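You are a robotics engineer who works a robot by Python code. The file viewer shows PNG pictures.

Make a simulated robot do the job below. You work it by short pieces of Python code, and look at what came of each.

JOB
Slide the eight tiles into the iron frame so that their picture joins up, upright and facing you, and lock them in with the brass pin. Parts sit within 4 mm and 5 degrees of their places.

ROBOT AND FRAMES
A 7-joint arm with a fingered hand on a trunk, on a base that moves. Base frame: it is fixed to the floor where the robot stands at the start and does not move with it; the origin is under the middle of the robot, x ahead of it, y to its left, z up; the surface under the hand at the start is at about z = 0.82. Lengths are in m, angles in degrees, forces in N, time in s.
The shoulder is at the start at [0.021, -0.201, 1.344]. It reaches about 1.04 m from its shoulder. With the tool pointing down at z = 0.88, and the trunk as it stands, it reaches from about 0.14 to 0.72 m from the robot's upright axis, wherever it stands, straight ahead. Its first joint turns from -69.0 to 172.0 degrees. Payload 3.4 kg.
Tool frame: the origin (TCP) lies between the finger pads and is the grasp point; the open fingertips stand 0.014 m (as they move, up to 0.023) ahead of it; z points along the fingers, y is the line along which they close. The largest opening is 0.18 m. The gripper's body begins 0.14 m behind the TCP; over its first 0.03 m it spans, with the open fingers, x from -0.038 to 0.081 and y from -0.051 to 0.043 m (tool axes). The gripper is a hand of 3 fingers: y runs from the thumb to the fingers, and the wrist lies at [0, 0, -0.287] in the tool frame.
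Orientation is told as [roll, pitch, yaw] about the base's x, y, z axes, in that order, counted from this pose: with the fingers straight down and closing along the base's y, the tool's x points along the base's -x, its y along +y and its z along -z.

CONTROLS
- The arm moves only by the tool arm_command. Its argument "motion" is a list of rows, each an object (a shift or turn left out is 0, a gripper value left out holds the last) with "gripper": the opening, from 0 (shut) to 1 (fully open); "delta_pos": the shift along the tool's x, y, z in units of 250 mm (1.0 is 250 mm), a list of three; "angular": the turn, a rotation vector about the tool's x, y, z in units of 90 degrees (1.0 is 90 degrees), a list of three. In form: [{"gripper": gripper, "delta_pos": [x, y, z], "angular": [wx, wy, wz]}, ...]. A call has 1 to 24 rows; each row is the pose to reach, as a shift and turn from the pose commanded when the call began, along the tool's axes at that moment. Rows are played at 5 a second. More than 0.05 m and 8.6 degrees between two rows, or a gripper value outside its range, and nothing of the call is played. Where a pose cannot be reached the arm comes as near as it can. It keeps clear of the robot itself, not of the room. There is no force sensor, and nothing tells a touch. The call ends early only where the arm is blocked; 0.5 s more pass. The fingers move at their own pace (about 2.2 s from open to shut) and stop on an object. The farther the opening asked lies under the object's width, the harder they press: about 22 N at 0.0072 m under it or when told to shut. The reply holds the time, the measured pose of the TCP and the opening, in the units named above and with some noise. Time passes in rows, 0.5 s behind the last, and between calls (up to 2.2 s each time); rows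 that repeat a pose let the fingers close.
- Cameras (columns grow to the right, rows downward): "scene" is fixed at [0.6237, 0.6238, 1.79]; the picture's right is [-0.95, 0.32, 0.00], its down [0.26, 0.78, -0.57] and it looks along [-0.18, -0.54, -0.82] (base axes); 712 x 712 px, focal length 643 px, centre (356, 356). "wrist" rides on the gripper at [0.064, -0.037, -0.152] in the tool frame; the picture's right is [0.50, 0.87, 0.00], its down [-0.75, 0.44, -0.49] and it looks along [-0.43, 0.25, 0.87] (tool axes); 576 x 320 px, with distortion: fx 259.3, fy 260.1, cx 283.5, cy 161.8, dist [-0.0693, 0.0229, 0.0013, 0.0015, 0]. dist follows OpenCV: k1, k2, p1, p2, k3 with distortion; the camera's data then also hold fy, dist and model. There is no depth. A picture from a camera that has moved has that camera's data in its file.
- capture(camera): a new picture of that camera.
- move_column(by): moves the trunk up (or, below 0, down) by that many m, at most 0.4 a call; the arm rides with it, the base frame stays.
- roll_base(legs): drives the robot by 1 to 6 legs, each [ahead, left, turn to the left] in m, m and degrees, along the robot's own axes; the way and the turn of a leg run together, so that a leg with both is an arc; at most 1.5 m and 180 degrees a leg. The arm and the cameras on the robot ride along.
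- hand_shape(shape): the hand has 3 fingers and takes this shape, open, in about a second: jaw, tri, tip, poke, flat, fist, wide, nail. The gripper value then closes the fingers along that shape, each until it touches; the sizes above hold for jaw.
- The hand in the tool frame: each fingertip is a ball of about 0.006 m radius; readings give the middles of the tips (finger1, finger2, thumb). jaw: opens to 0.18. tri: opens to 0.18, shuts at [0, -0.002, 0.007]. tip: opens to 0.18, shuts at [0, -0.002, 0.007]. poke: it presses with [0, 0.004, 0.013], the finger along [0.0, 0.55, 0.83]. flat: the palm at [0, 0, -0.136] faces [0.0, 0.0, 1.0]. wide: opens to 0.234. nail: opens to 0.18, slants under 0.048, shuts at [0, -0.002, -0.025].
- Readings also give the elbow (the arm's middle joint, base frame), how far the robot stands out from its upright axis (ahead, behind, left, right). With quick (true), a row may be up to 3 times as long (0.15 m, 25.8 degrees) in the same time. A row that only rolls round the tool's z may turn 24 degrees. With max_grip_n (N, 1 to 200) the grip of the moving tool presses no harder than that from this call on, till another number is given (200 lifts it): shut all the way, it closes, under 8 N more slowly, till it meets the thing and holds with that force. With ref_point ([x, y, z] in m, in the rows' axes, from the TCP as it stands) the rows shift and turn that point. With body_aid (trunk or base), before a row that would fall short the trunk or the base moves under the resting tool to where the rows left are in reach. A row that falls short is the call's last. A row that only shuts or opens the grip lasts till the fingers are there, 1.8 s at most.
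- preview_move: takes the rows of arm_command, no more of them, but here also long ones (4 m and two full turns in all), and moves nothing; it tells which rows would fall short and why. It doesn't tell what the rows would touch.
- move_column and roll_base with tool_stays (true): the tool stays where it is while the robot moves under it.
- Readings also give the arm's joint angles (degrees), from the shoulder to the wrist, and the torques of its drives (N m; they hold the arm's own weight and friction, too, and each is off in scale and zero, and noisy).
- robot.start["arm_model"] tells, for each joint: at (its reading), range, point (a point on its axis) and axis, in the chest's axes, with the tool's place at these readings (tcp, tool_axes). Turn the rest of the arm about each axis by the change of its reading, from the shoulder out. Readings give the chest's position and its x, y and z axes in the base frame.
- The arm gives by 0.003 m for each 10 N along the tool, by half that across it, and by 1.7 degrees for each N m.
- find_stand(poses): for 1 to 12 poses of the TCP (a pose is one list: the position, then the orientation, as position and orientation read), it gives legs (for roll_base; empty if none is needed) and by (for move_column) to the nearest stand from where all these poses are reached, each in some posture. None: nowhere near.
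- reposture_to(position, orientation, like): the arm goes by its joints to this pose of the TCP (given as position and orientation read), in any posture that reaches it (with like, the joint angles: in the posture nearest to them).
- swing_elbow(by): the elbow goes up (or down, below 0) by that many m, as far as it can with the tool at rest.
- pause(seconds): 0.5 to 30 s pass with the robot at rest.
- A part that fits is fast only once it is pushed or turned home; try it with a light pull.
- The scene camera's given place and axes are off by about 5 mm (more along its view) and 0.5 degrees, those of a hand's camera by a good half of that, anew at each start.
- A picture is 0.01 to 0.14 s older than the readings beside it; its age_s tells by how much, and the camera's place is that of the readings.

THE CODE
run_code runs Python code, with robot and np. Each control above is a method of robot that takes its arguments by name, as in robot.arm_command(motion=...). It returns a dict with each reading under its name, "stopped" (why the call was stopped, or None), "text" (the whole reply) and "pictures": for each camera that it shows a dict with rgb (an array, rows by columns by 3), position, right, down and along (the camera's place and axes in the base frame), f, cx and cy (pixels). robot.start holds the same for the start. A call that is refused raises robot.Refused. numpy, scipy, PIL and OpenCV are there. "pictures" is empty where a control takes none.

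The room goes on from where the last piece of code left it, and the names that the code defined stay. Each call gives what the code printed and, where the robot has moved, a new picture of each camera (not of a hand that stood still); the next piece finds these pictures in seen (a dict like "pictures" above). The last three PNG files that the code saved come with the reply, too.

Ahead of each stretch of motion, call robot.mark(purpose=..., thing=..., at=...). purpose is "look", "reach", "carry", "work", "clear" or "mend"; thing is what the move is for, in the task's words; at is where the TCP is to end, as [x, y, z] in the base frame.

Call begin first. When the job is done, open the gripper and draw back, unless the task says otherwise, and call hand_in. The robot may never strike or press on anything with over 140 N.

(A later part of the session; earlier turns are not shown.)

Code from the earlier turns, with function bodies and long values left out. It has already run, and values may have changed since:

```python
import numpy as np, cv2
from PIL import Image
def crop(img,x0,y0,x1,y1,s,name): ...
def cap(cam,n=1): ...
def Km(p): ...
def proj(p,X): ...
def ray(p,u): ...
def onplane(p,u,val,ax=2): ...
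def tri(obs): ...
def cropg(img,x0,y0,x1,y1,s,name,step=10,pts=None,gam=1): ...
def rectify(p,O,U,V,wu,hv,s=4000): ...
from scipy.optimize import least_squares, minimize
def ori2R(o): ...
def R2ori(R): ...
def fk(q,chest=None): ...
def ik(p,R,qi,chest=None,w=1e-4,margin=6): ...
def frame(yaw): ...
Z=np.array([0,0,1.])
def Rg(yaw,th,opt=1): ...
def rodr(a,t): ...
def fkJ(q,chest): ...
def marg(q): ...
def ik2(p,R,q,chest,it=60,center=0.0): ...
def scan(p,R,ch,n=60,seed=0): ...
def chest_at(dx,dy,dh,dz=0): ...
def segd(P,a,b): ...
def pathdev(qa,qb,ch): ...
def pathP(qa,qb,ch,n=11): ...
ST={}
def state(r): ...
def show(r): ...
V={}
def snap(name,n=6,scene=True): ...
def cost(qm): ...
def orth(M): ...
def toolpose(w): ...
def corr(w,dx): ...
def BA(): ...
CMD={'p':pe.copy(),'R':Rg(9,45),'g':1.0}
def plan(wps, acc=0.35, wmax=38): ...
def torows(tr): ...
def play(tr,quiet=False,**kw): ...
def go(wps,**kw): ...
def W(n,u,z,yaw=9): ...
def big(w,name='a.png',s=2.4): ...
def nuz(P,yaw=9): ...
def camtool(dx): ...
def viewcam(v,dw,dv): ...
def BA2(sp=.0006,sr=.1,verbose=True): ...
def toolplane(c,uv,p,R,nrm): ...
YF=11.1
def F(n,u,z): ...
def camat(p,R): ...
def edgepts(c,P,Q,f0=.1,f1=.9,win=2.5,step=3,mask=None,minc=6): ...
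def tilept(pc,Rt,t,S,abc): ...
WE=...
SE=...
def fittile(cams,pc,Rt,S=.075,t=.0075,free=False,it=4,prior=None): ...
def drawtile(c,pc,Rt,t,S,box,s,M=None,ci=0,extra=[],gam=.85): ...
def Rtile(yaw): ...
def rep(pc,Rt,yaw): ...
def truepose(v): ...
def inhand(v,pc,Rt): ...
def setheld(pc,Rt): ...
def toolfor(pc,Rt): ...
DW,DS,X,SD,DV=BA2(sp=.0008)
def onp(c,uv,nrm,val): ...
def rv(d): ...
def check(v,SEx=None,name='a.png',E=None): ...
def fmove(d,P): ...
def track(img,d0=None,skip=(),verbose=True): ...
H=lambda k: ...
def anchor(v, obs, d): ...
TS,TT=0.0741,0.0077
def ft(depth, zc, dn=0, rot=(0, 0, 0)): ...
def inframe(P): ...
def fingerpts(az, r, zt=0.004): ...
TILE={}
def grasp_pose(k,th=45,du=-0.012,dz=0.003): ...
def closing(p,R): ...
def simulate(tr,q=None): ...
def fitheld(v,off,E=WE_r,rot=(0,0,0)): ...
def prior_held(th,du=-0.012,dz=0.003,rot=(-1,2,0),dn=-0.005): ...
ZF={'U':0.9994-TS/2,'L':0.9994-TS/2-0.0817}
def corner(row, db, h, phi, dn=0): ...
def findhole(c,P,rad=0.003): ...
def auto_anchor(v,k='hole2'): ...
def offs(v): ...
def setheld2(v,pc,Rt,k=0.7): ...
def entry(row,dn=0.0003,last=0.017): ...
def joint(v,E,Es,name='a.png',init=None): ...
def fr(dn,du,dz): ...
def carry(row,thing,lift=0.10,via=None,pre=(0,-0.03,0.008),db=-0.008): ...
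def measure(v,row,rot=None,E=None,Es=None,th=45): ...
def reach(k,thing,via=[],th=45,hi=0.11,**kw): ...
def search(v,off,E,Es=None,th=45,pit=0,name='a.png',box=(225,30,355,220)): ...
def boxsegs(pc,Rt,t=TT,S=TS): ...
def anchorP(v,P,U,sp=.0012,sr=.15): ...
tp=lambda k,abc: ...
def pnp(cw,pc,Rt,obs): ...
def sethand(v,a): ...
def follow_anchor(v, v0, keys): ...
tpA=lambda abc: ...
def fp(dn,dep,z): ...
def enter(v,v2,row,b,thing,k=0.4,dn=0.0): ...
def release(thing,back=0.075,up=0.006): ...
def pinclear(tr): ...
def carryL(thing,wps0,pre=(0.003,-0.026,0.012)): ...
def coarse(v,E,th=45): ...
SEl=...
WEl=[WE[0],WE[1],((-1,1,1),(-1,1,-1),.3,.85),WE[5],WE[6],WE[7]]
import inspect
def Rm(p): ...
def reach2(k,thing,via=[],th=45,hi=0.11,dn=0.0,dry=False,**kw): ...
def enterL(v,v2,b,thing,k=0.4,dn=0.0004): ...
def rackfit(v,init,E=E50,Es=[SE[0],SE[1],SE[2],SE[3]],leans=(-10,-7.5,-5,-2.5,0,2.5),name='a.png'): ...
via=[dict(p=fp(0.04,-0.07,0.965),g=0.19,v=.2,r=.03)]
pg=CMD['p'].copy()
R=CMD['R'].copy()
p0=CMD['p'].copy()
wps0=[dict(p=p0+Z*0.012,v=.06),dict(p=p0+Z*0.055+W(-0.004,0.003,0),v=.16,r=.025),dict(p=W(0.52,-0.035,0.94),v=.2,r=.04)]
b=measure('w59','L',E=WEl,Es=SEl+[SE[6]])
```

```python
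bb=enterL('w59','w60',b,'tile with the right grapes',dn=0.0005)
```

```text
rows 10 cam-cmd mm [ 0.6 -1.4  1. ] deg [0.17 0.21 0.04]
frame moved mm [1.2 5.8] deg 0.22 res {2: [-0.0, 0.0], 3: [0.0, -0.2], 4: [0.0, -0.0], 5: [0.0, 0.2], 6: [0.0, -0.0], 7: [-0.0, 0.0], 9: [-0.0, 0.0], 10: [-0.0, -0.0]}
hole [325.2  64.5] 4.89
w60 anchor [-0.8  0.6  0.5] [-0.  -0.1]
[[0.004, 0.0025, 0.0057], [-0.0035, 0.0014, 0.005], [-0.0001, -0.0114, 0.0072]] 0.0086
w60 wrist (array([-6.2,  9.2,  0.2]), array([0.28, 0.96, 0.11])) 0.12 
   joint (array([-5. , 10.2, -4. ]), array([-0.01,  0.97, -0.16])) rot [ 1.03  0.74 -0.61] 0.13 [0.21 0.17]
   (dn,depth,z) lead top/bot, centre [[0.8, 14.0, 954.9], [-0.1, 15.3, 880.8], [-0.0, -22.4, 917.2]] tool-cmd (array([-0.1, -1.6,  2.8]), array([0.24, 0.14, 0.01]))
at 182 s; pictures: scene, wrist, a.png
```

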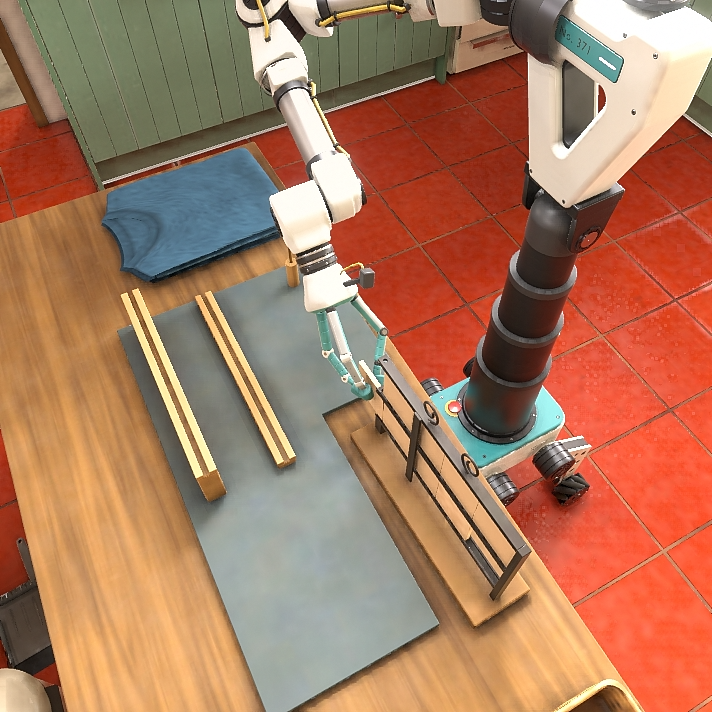

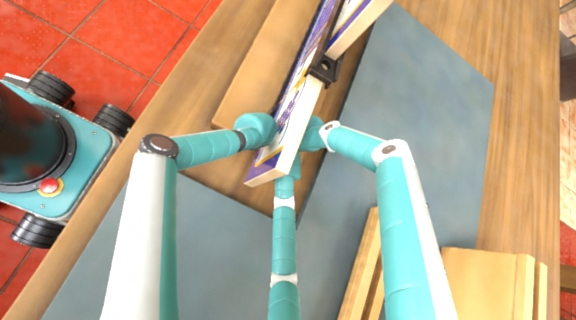

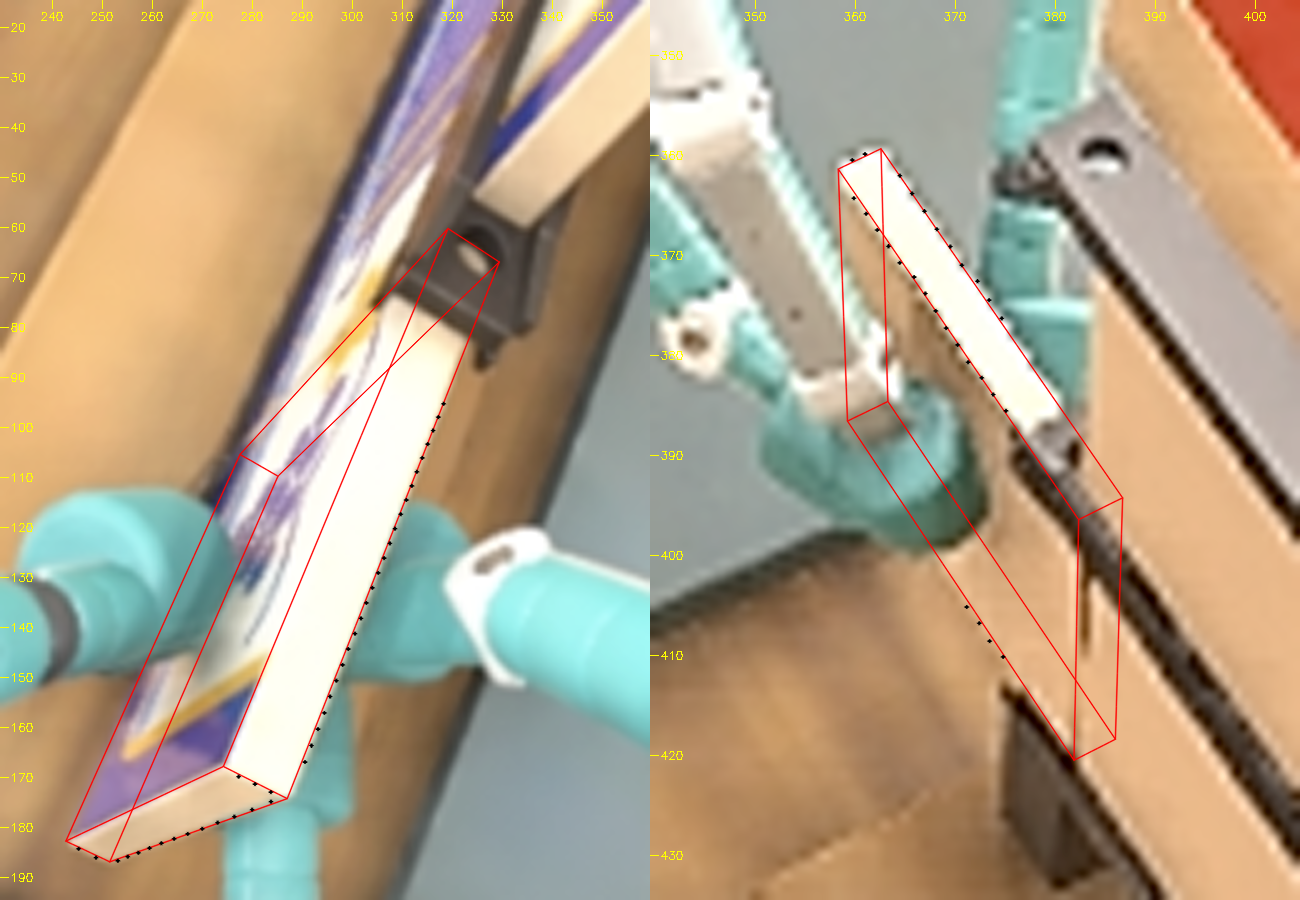

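```python
wps=[]
for db,h,phi,v in [(0.03,0.0003,0.1,.04),(0.081,0.0003,0,.06),(0.0905,0.0003,0,.015)]:
    p,R=toolfor(*corner('L',db,h,phi,0.0006)); wps.append(dict(p=p,R=R,v=v))
go(wps,quiet=True); snap('w61'); d=track(V['w61_s']['rgb'],skip=(0,1,8))
print(inframe(CMD['p']),ST['r']['fingertips'],ST['r']['finger_gap'])
auto_anchor('w61','hole1'); print(offs('w61'))
p,R=truepose('w61'); pc=p+R@ST['tp']; Rt=R@ST['tR']; print('lead,trail',inframe([pc+Rt@np.array([0,TS/2,0]),pc-Rt@np.array([0,TS/2,0])]))
cs=corr(V['w61_s'],DS); cw=viewcam('w61',DW,DV['w61'])
ptsL=np.array([fp(-TT/2,0.0144,z) for z in (ZF['L']+0.005,ZF['L']+TS/2,ZF['L']+TS-0.005,ZF['U']+0.005,ZF['U']+TS/2,ZF['U']+TS-0.005)]+[H('hole0'),H('hole1'),H('hole2')])
cropg(V['w61']['rgb'],200,60,460,240,5,'a.png',pts=proj(cw,ptsL))
cropg(V['w61_s']['rgb'],360,330,550,630,4,'b.png')
```

```text
rows 10 cam-cmd mm [ 0.  -1.3  1.8] deg [ 0.04 -0.17  0.01]
frame moved mm [1.3 5.9] deg 0.23 res {2: [0.1, 0.2], 3: [-0.0, -0.2], 4: [-0.0, -0.0], 5: [-0.0, 0.1], 6: [-0.0, -0.0], 7: [-0.0, -0.0], 9: [-0.0, -0.0], 10: [-0.0, -0.0]}
[[  5.   43.4 919.3]] [[0.004, 0.0025, 0.0057], [-0.0058, 0.0023, 0.0057], [-0.0001, -0.0114, 0.0072]] 0.0087
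hole [279.4 180.9] 2.16
w61 anchor [-1.  -0.8 -0.5] [-0.1  0. ]
(array([ 0.5, -2.2,  1.8]), array([ 0.12, -0.27,  0.06]))
lead,trail [[1.000e+00 8.840e+01 9.165e+02]
 [3.000e-01 1.440e+01 9.173e+02]]
at 185 s; pictures: scene, wrist, a.png, b.png
```

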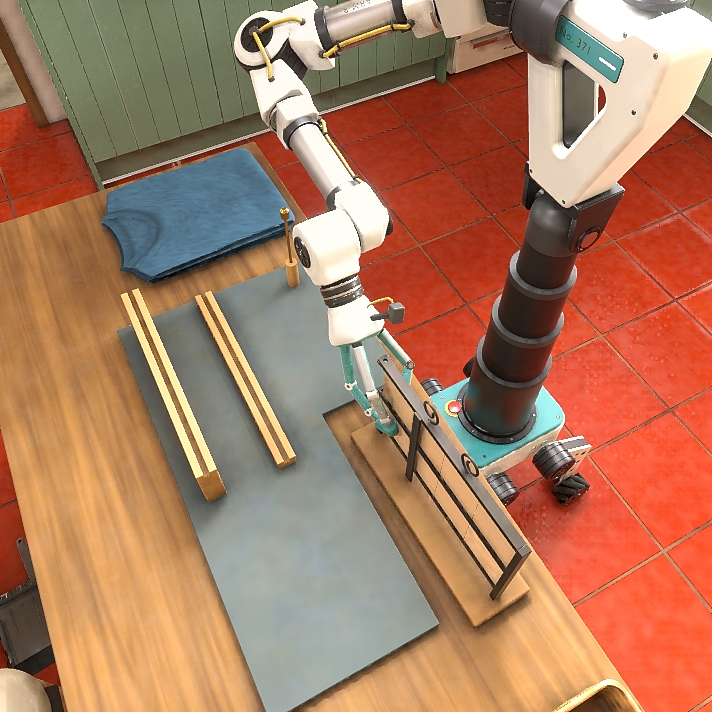

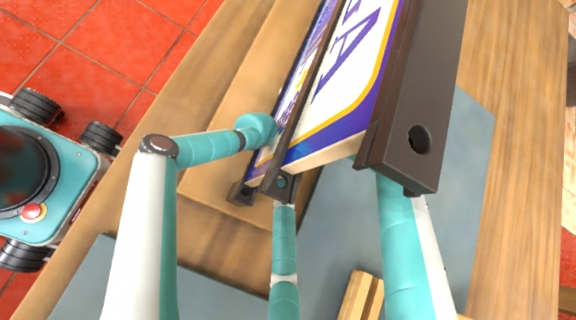

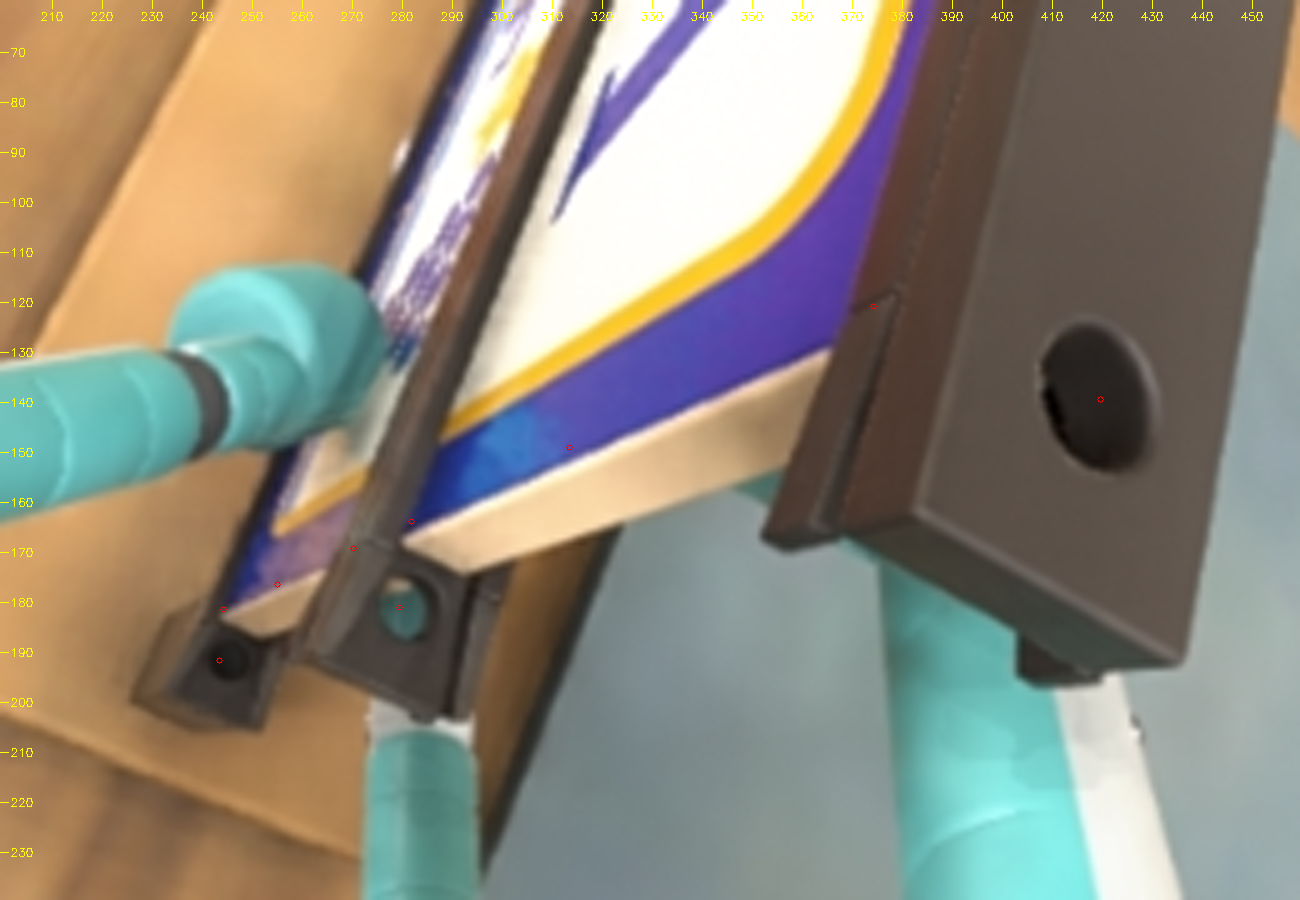

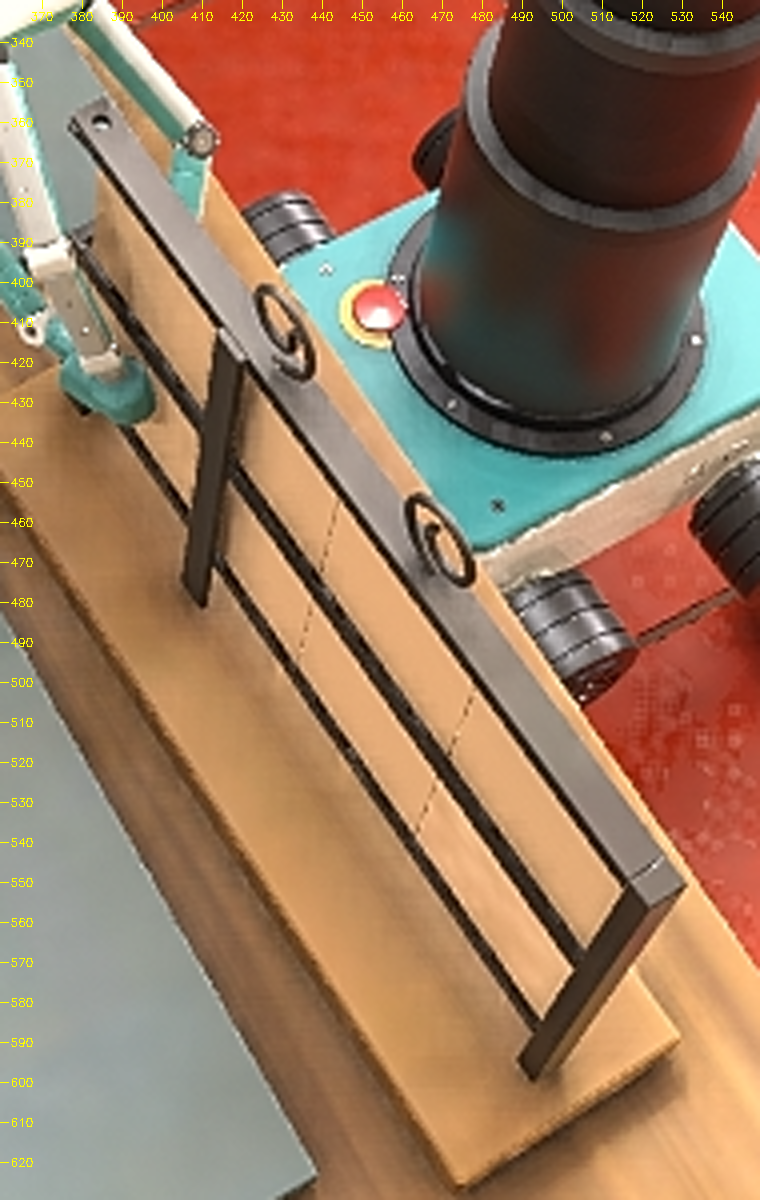

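```python
K=X['knob']; ims=[]
cands=[]
for v in V:
    if v.endswith('_s') or 'rgb' not in V[v]: continue
    try:
        c=viewcam(v,DW,DV.get(v,np.zeros(6)))
    except Exception as e: continue
    out=[]
    for z in (1.0167,0.95,0.88):
        P=np.array([K[0],K[1],z]); dz=(P-c['position'])@c['along']; u=proj(c,P)[0]
        ok=dz>0 and abs((P-c['position'])@c['right']/dz)<1.4 and 0<u[0]<576 and 0<u[1]<320
        out.append((u.round().tolist(),round(np.linalg.norm(P-c['position']),3)) if ok else None)
    if any(out): print(v,out,nuz(c['position'])[0].round(3))
cs=corr(V['w61_s'],DS); u=proj(cs,K)[0].astype(int); print(u,np.linalg.norm(K-cs['position']))
cropg(V['w61_s']['rgb'],u[0]-20,u[1]-15,u[0]+25,u[1]+85,11,'a.png',step=5)
```

```text
w0 [([231.0, 136.0], np.float64(0.354)), ([238.0, 118.0], np.float64(0.415)), ([244.0, 105.0], np.float64(0.481))] [ 0.285 -0.257  1.334]
w1 [([217.0, 56.0], np.float64(0.33)), ([228.0, 50.0], np.float64(0.394)), ([236.0, 45.0], np.float64(0.463))] [ 0.368 -0.228  1.335]
w2 [([136.0, 71.0], np.float64(0.301)), ([146.0, 99.0], np.float64(0.361)), ([152.0, 118.0], np.float64(0.426))] [ 0.545 -0.38   1.279]
s0 [([287.0, 219.0], np.float64(1.146)), ([290.0, 247.0], np.float64(1.192)), ([294.0, 273.0], np.float64(1.243))] [0.715 0.522 1.795]
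w3 [None, None, ([32.0, 121.0], np.float64(0.272))] [ 0.576 -0.292  1.115]
w25 [([26.0, 207.0], np.float64(0.312)), ([68.0, 139.0], np.float64(0.307)), ([108.0, 78.0], np.float64(0.317))] [ 0.582 -0.002  0.96 ]
w26 [([12.0, 237.0], np.float64(0.307)), ([53.0, 162.0], np.float64(0.3)), ([91.0, 94.0], np.float64(0.308))] [ 0.577 -0.007  0.952]
w27 [([5.0, 249.0], np.float64(0.31)), ([47.0, 172.0], np.float64(0.301)), ([86.0, 103.0], np.float64(0.308))] [ 0.578 -0.006  0.942]
w28 [None, None, ([26.0, 13.0], np.float64(0.231))] [ 0.579 -0.102  0.95 ]
w29 [None, None, ([34.0, 15.0], np.float64(0.229))] [ 0.576 -0.103  0.951]
w30 [None, None, ([30.0, 32.0], np.float64(0.233))] [ 0.576 -0.337  1.059]
w31 [None, None, ([9.0, 16.0], np.float64(0.22))] [ 0.575 -0.332  1.045]
w45 [None, None, ([32.0, 0.0], np.float64(0.228))] [ 0.576 -0.108  0.957]
[284 212] 1.1398513993548125
at 185 s; pictures: a.png
```

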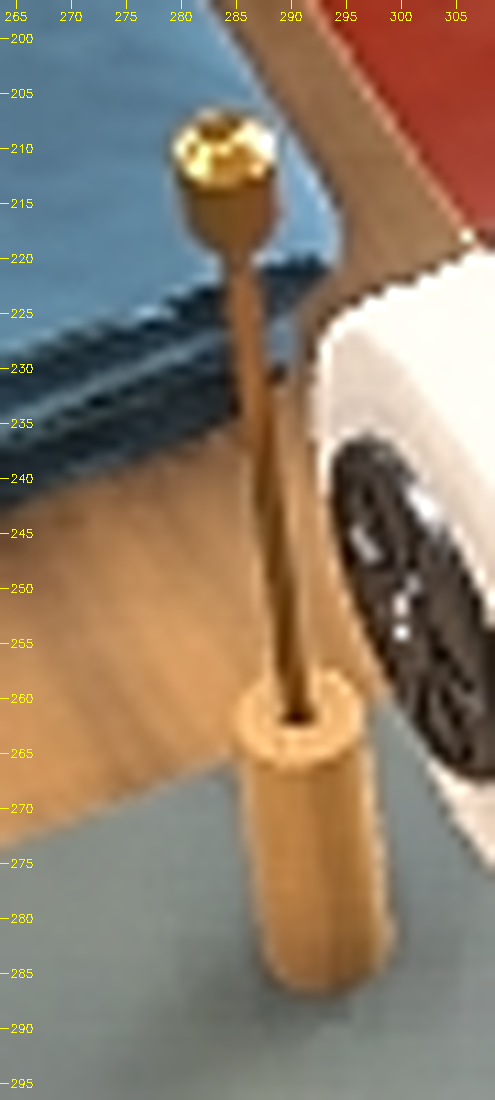

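```python
def P3(z): return np.array([K[0],K[1],z])
zs=np.arange(0.83,1.04,0.01)
for v,nm,box in [('w25','a.png',(0,20,150,240)),('w26','b.png',(0,40,150,270))]:
    c=viewcam(v,DW,DV.get(v,np.zeros(6)))
    cropg(V[v]['rgb'],*box,6,nm,pts=proj(c,np.array([P3(z) for z in zs])))
ims=[]
for v in ['w0','w1','w2']:
    c=viewcam(v,DW,DV.get(v,np.zeros(6))); u=proj(c,P3(0.96))[0].astype(int)
    ims.append(cropg(V[v]['rgb'],u[0]-25,max(0,u[1]-40),u[0]+25,max(0,u[1]-40)+80,10,'c.png',pts=proj(c,np.array([P3(z) for z in (0.83,0.9,1.0,1.025)]))))
Image.fromarray(np.hstack(ims)).save('c.png')
print({v:DV.get(v) for v in ['w0','w1','w2','w3','w25','w26','w27','w30','w31']})
```

```text
{'w0': array([-3.72039045e-04, -2.32349338e-04, -2.30059952e-04,  2.20281087e-04,
       -2.61167936e-04, -5.35674245e-05]), 'w1': array([ 0.00015344,  0.0003116 , -0.0005184 , -0.0002241 ,  0.00114851,
       -0.00065578]), 'w2': array([ 3.10444034e-04, -1.00819757e-03,  3.82818590e-04,  1.49763701e-04,
        2.36637469e-04,  2.27978996e-05]), 'w3': array([-0.00036683,  0.00032495,  0.00054515, -0.0009134 ,  0.00188542,
        0.00011715]), 'w25': array([-1.27530592e-03,  1.13728780e-04, -8.11440590e-04,  2.85846489e-03,
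        9.03893238e-05,  5.87738338e-03]), 'w26': array([-0.00051085, -0.00018282, -0.00077254,  0.00137253,  0.00066637,
       -0.00089472]), 'w27': array([-1.71273135e-03,  2.08771885e-05, -1.04172221e-03,  9.37475215e-04,
       -9.86959030e-05, -3.18390845e-03]), 'w30': array([ 1.69492786e-04, -7.36985702e-04, -3.06170870e-04, -1.28986491e-04,
        3.53907417e-05, -1.14341729e-04]), 'w31': array([-1.05456053e-03, -6.27207244e-04,  3.14647305e-04, -9.49295866e-05,
        1.04905787e-04,  2.38843066e-05])}
at 185 s; pictures: a.png, b.png, c.png
```

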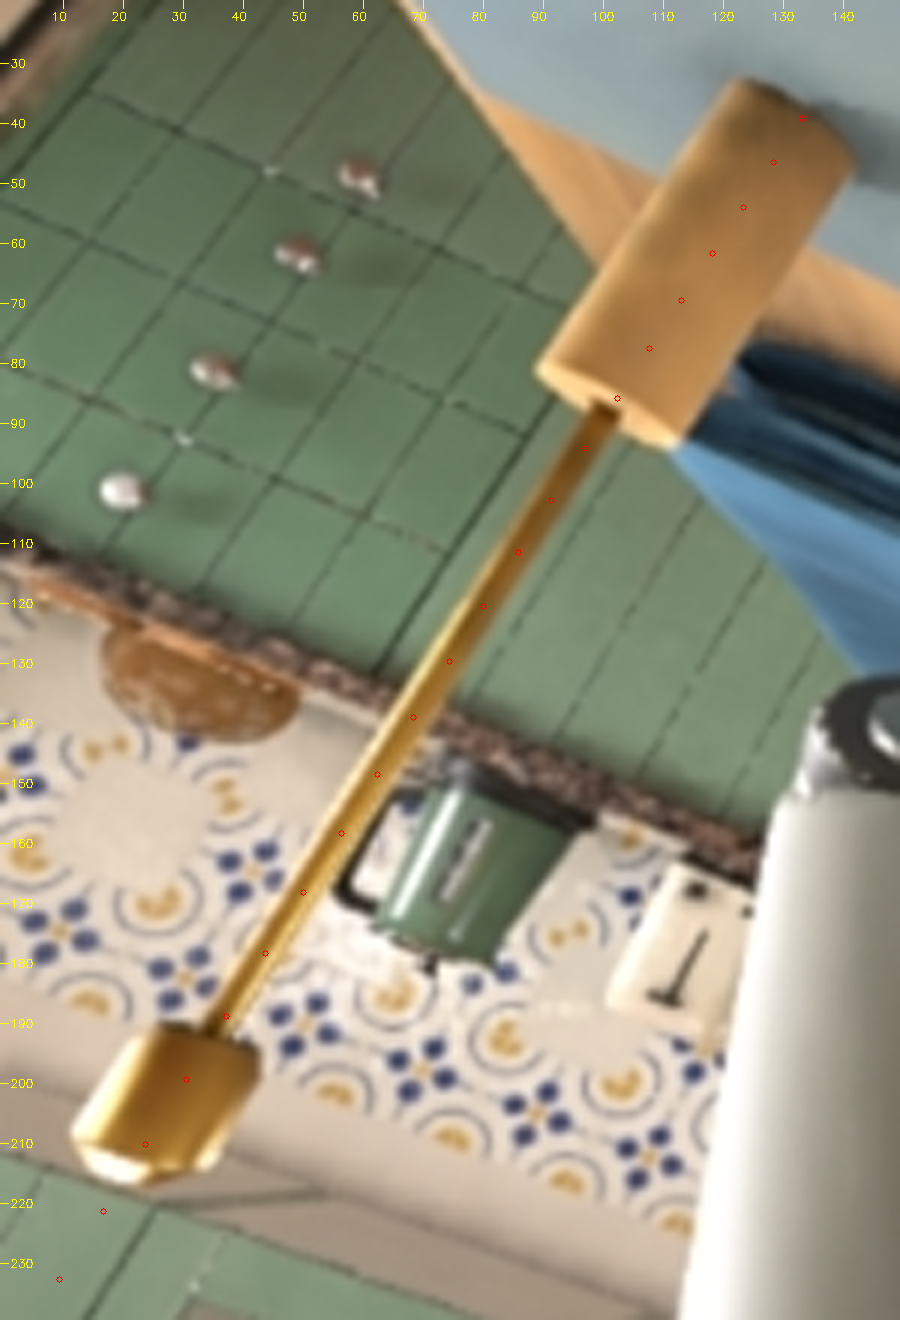

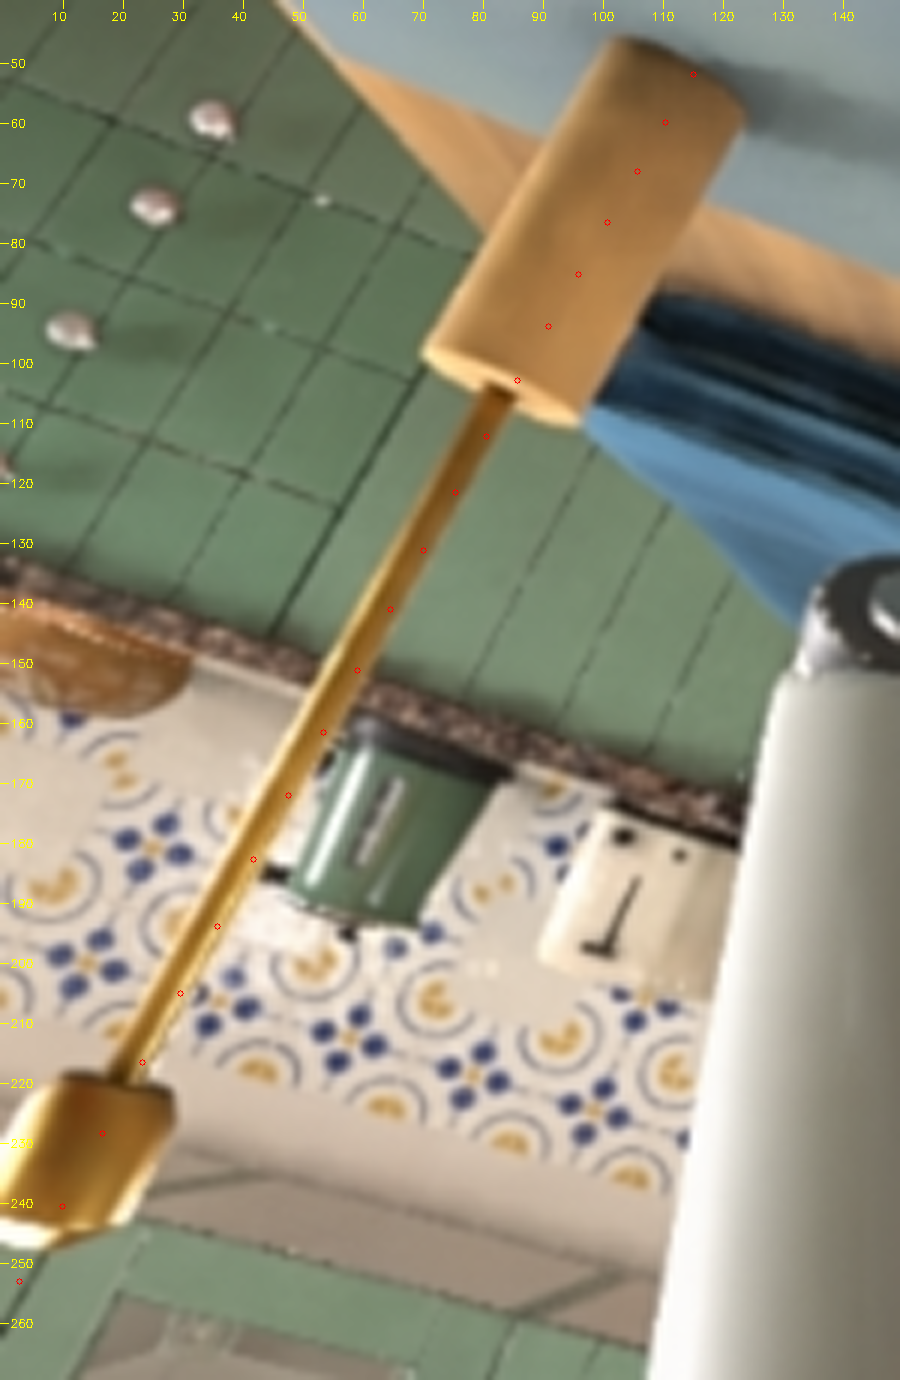

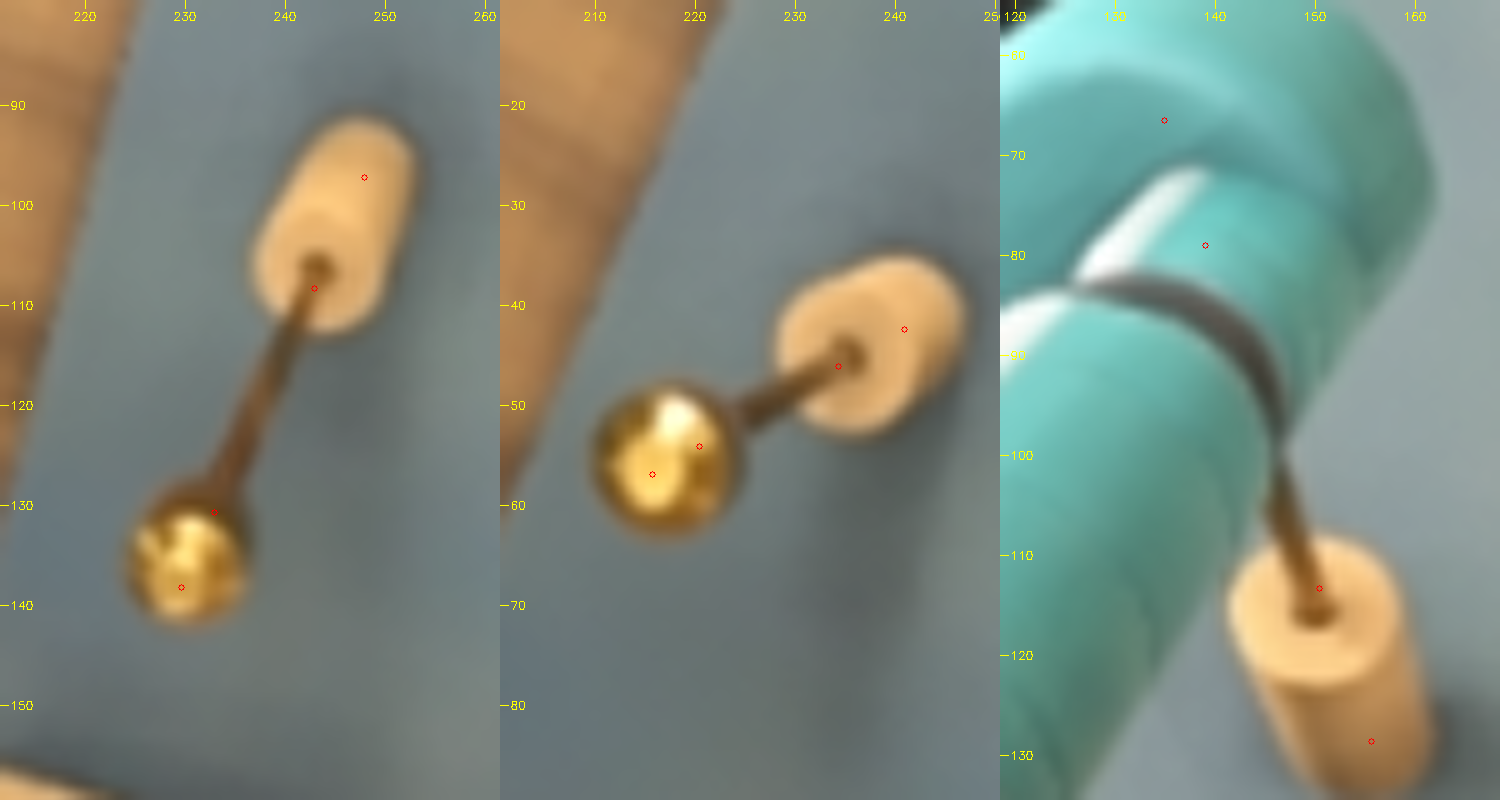

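```python
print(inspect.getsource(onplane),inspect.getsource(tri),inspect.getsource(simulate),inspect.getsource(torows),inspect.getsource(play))
# hole2 rim in w61
cw=viewcam('w61',DW,DV['w61'])
rim=np.array([[408,135],[410.5,127],[417,122.8],[424,126],[429.5,134],[431.2,142],[428.5,151],[421,154.2],[414,151],[409.5,143]])
Pz=np.array([onplane(cw,u,1.0427) for u in rim]).reshape(-1,3); q=inframe(Pz)[:,:2]
s=least_squares(lambda x:np.hypot(*(q-x[:2]).T)-x[2],[0,8,3]); print('hole2',s.x,s.fun.round(2))
print(inframe([H('hole0'),H('hole1'),H('hole2')]))
obs={'w0':(243.1,106.3),'w1':(235.3,45.3),'w2':(149.9,115.6),'w25':(100.6,87.6),'w26':(83.2,104.4)}
cams={v:viewcam(v,DW,DV[v]) for v in obs}; cs=corr(V['w61_s'],DS)
def trif(obs,us,x0):
    s=least_squares(lambda x:np.r_[np.concatenate([proj(cams[v],x)[0]-obs[v] for v in obs]),proj(cs,x)[0]-us],x0); print(s.x.round(4),nuz(s.x)[0].round(4),s.fun.round(1)); return s.x
HT=trif(obs,(290.4,261.6),P3(0.89))
KT=trif({'w0':(229.8,137.6),'w1':(215.8,56.6),'w25':(21.5,214.3)},(283.6,208.6),P3(1.024))
```

```text
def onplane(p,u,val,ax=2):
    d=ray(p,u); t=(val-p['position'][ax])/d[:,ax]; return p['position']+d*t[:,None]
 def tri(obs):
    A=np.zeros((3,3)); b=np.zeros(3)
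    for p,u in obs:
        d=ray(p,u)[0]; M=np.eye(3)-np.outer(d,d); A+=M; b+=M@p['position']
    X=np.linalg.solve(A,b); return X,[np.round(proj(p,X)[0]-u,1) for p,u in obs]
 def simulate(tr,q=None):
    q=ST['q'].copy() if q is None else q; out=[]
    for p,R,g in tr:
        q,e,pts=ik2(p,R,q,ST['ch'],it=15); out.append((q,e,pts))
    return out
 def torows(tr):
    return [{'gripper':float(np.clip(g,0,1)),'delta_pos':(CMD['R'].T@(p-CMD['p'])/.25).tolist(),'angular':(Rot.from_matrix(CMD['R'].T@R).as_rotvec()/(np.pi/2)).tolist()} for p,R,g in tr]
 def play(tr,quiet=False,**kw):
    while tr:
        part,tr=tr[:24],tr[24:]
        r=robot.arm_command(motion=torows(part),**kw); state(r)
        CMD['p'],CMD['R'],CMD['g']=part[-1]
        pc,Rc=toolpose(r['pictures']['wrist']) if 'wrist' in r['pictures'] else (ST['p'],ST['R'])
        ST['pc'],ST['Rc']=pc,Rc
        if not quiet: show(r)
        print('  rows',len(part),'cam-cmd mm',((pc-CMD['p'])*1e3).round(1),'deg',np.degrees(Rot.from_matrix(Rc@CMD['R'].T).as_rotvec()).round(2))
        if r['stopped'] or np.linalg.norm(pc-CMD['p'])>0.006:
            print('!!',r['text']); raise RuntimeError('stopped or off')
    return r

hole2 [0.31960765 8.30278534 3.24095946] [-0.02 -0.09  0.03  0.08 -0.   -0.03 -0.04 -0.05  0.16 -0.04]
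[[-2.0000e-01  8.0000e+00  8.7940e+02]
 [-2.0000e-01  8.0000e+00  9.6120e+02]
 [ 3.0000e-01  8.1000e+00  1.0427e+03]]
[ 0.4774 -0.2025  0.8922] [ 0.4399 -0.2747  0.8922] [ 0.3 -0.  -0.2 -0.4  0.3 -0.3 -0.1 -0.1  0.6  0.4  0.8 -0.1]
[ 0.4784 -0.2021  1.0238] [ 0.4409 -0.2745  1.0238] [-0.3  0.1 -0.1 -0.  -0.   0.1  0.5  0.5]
at 185 s; pictures: none, as the robot has not moved
```

```python
print([ (j['range']) for j in robot.start['arm_model']['joints']] if 'joints' in robot.start['arm_model'] else robot.start['arm_model'])
KN=np.array([0.4783,-0.2021,1.0148])   # ball-centre height on the knob
h2=H('hole2')
def route(yaw):
    Rv=Rg(yaw,0); pg=KN+Z*0.007
    return [dict(p=fp(0.004,-0.035,0.926),g=.17,v=.12),dict(p=fp(0.0,-0.075,1.03),R=Rg(YF,35),v=.2,r=.04),dict(p=pg+W(0,0.05,0.075),R=Rv,g=.26,v=.22,r=.03),dict(p=pg+Z*0.035,v=.1),dict(p=pg,v=.05),
            dict(p=pg+Z*0.07,g=0,v=.06),dict(p=pg+Z*0.23,v=.2,r=.06),dict(p=np.r_[h2[:2],pg[2]+0.23],v=.2),dict(p=np.r_[h2[:2],1.06],v=.1)]
for yaw in (YF,YF+90):
    w=route(yaw); tr=plan(w); sim=simulate(tr); print('yaw',yaw,len(tr))
    for i,((p_,R_,g_),(q,e,pts_)) in enumerate(zip(tr,sim)):
        if i%3==0: print(i,nuz(p_)[0].round(3),np.round(q),np.round(e,4) if np.ndim(e)==0 else np.round(np.linalg.norm(e),4),'elbow',pts_[3].round(2))
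    rows=[];R_=CMD['R'];g_=0
    for x in w: R_=x.get('R',R_); g_=x.get('g',g_); rows.append((x['p'],R_,g_))
    print(robot.preview_move(motion=torows(rows))['text'])
```

```text
{'at': [-24.29, 144.16, 25.46, 119.96, -49.54, 60.38, 133.23], 'range': [[-66.0, 170.0], [-23.0, 147.0], [-147.0, 147.0], [2.0, 144.0], [-164.0, 164.0], [-115.0, 115.0], [-172.0, 172.0]], 'point': [[0.0172, -0.1206, 0.0011], [0.0172, -0.1955, 0.0014], [0.0555, -0.2627, 0.087], [0.1747, -0.4085, 0.2823], [0.2712, -0.3518, 0.2446], [0.3797, -0.1604, 0.1249], [0.3801, -0.1608, 0.0699]], 'axis': [[0.0, -1.0, 0.0041], [-0.9123, 0.0017, 0.4095], [0.3319, -0.5826, 0.7419], [-0.1756, 0.7346, 0.6554], [0.6372, 0.5923, -0.4932], [-0.6849, 0.7286, -0.01], [0.0077, -0.0065, -0.9999]], 'slides': [False, False, False, False, False, False, False], 'tcp': [0.3819, -0.1623, -0.1623], 'tool_axes': [[-1.0, -0.0001, -0.0077], [-0.0001, 1.0, -0.0065], [0.0077, -0.0065, -0.9999]]}
yaw 11.1 50
0 [0.449 0.118 0.92 ] [  68.   37. -103.  122.   60.  -34.   89.] 0.0 elbow [ 0.43 -0.37  1.21]
3 [0.451 0.05  0.926] [  71.   47. -106.  126.   69.  -31.   79.] 0.0 elbow [ 0.41 -0.42  1.25]
6 [0.449 0.005 1.019] [  86.   52. -102.  136.   82.  -46.   82.] 0.0 elbow [ 0.41 -0.45  1.32]
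9 [ 0.445 -0.114  1.065] [ 100.   58. -101.  140.   94.  -68.   79.] 0.0 elbow [ 0.38 -0.48  1.38]
12 [ 0.441 -0.222  1.09 ] [ 108.   63. -103.  141.   97.  -85.   76.] 0.0 elbow [ 0.35 -0.5   1.4 ]
15 [ 0.441 -0.271  1.06 ] [ 105.   70. -106.  141.   92.  -85.   69.] 0.0 elbow [ 0.32 -0.53  1.38]
18 [ 0.441 -0.274  1.031] [ 102.   70. -109.  140.   87.  -82.   69.] 0.0 elbow [ 0.32 -0.53  1.37]
21 [ 0.441 -0.274  1.046] [ 104.   70. -107.  140.   89.  -84.   68.] 0.0 elbow [ 0.32 -0.53  1.37]
24 [ 0.441 -0.274  1.082] [ 108.   70. -104.  140.   95.  -87.   68.] 0.0 elbow [ 0.31 -0.53  1.39]
27 [ 0.441 -0.274  1.15 ] [115.  69. -99. 138. 106. -93.  67.] 0.0 elbow [ 0.31 -0.53  1.41]
30 [ 0.441 -0.235  1.25 ] [124.  61. -92. 131. 120. -99.  72.] 0.0 elbow [ 0.33 -0.5   1.46]
33 [ 0.443 -0.116  1.252] [123.  44. -91. 128. 122. -92.  84.] 0.0 elbow [ 0.39 -0.41  1.51]
36 [0.444 0.002 1.252] [122.  26. -90. 120. 122. -88.  92.] 0.0 elbow [ 0.43 -0.3   1.54]
39 [0.446 0.089 1.243] [121.  13. -90. 111. 120. -86.  95.] 0.0 elbow [ 0.44 -0.21  1.54]
42 [0.446 0.089 1.184] [117.  13. -95. 115. 115. -81.  98.] 0.0 elbow [ 0.45 -0.21  1.52]
45 [0.446 0.089 1.125] [ 113.   12. -100.  118.  108.  -76.  100.] 0.0 elbow [ 0.46 -0.2   1.49]
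48 [0.446 0.089 1.067] [ 109.   11. -105.  119.  101.  -72.  102.] 0.0 elbow [ 0.47 -0.19  1.46]
every row is in reach
fingertips at the last pose, as now bent (base frame): [[0.428, 0.162, 1.054], [0.429, 0.153, 1.055], [0.415, 0.155, 1.053]]
yaw 101.1 57
0 [0.449 0.118 0.92 ] [  68.   37. -103.  122.   60.  -34.   89.] 0.0 elbow [ 0.43 -0.37  1.21]
3 [0.451 0.05  0.926] [  71.   47. -106.  126.   69.  -31.   79.] 0.0 elbow [ 0.41 -0.42  1.25]
6 [0.449 0.004 1.02 ] [  86.   52. -102.  136.   82.  -46.   81.] 0.0 elbow [ 0.41 -0.45  1.32]
9 [ 0.447 -0.046  1.045] [  94.   53. -100.  134.   98.  -57.   54.] 0.0 elbow [ 0.4  -0.45  1.36]
12 [ 0.445 -0.101  1.061] [ 98.  55. -99. 133. 104. -69.  30.] 0.0 elbow [ 0.39 -0.46  1.38]
15 [ 0.443 -0.156  1.077] [102.  57. -99. 135. 104. -78.  10.] 0.0 elbow [ 0.38 -0.47  1.39]
18 [ 0.441 -0.209  1.091] [105.  61. -99. 139.  99. -86.  -9.] 0.0 elbow [ 0.36 -0.49  1.39]
21 [ 0.441 -0.253  1.074] [ 104.   68. -102.  141.   94.  -87.  -19.] 0.0 elbow [ 0.33 -0.52  1.38]
24 [ 0.441 -0.274  1.042] [ 100.   71. -104.  140.   88.  -84.  -22.] 0.0 elbow [ 0.32 -0.53  1.37]
27 [ 0.441 -0.274  1.033] [  99.   70. -105.  140.   87.  -83.  -22.] 0.0 elbow [ 0.32 -0.53  1.36]
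30 [ 0.441 -0.274  1.069] [ 103.   71. -102.  140.   93.  -87.  -22.] 0.0 elbow [ 0.31 -0.53  1.37]
33 [ 0.441 -0.274  1.112] [108.  70. -99. 140. 100. -91. -22.] 0.0 elbow [ 0.31 -0.53  1.39]
36 [ 0.441 -0.268  1.224] [ 119.   66.  -90.  133.  116. -101.  -22.] 0.0 elbow [ 0.32 -0.52  1.43]
39 [ 0.442 -0.159  1.252] [121.  50. -88. 130. 121. -96.  -9.] 0.0 elbow [ 0.38 -0.44  1.48]
42 [ 0.444 -0.04   1.252] [120.  32. -88. 123. 121. -91.   1.] 0.0 elbow [ 0.42 -0.34  1.52]
45 [0.446 0.074 1.252] [120.  15. -88. 112. 120. -89.   6.] 0.0 elbow [ 0.44 -0.22  1.53]
48 [0.446 0.089 1.204] [116.  13. -91. 114. 115. -84.   8.] 0.0 elbow [ 0.45 -0.21  1.51]
51 [0.446 0.089 1.145] [112.  13. -96. 117. 109. -80.  10.] 0.0 elbow [ 0.46 -0.21  1.49]
54 [0.446 0.089 1.085] [ 108.   12. -101.  119.  102.  -75.   12.] 0.0 elbow [ 0.47 -0.2   1.46]
every row is in reach
fingertips at the last pose, as now bent (base frame): [[0.422, 0.159, 1.054], [0.431, 0.16, 1.055], [0.429, 0.146, 1.053]]
at 185 s; pictures: scene, wrist
```

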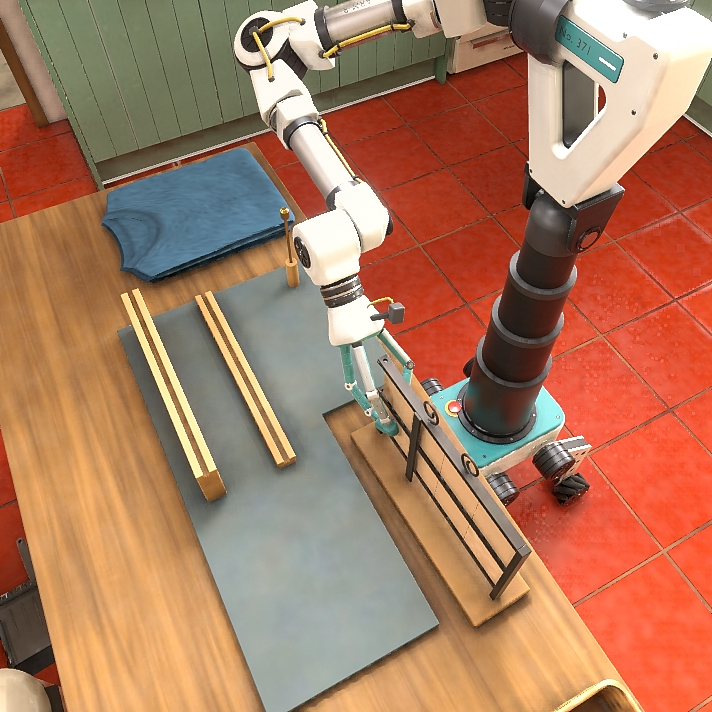

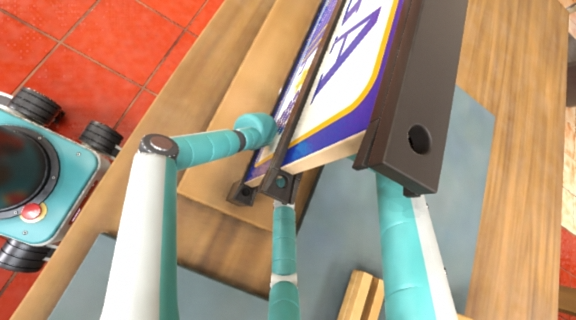

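```python
r=release('tile with the right grapes',back=0.075)
snap('w62'); d=track(V['w62_s']['rgb'],skip=(0,1,8))
YP=YF+90; Rv=Rg(YP,0); pg=KN+Z*0.007
robot.mark(purpose='reach',thing='brass pin',at=pg.tolist())
w=[dict(p=fp(0.0,-0.075,1.03),R=Rg(YF+12,33),v=.2,r=.04),dict(p=pg+W(0,0.045,0.07),R=Rv,g=.24,v=.22,r=.03),dict(p=pg+Z*0.028,v=.1)]
r=go(w); snap('w63'); DV['w63']=np.zeros(6)
cw=viewcam('w63',DW,DV['w63']); cs=corr(V['w63_s'],DS)
an=np.linspace(0,2*np.pi,16,endpoint=False)
circ=lambda c,r_:c+r_*np.c_[np.cos(an),np.sin(an),0*an]
cropg(V['w63']['rgb'],230,50,340,190,8,'a.png',pts=proj(cw,np.vstack([circ(KT-Z*0.003,.008),KT,HT,circ(HT,.0115)])))
u=proj(cs,KT)[0].astype(int); cropg(V['w63_s']['rgb'],u[0]-40,u[1]-50,u[0]+40,u[1]+85,8,'b.png',pts=proj(cs,np.array([KT,HT])))
```

```text
rows 1 cam-cmd mm [-0.6  1.1  1.4] deg [ 0.32 -0.05  0.08]
gap 0.0323
  rows 5 cam-cmd mm [-0.  -0.6  1.5] deg [ 0.    0.04 -0.08]
frame moved mm [1.2 5.9] deg 0.22 res {2: [0.2, 0.2], 3: [-0.0, -0.2], 4: [-0.0, -0.0], 5: [-0.0, 0.1], 6: [-0.0, -0.0], 7: [-0.2, -0.0], 9: [0.0, -0.0], 10: [0.0, -0.0]}
t 192.3 stop None pos [0.4796, -0.2002, 1.0493] ori [0.3, 0.1, 10.8] gap 0.0432 
  q [99.5, 70.2, -101.8, 140.8, 89.6, -85.6, -20.7] elbow [0.3205, -0.5274, 1.365] 
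  tq [8.69, -3.26, 11.51, -0.02, -1.02, 0.1, 0.17] tips [[0.0231, 0.014, 0.0077], [-0.0233, 0.0138, 0.0069], [-0.0004, -0.0284, 0.0065]]
  rows 20 cam-cmd mm [ 1.3  1.9 -0.5] deg [ 0.28  0.16 -0.3 ]
at 192 s; pictures: scene, wrist, a.png, b.png
```

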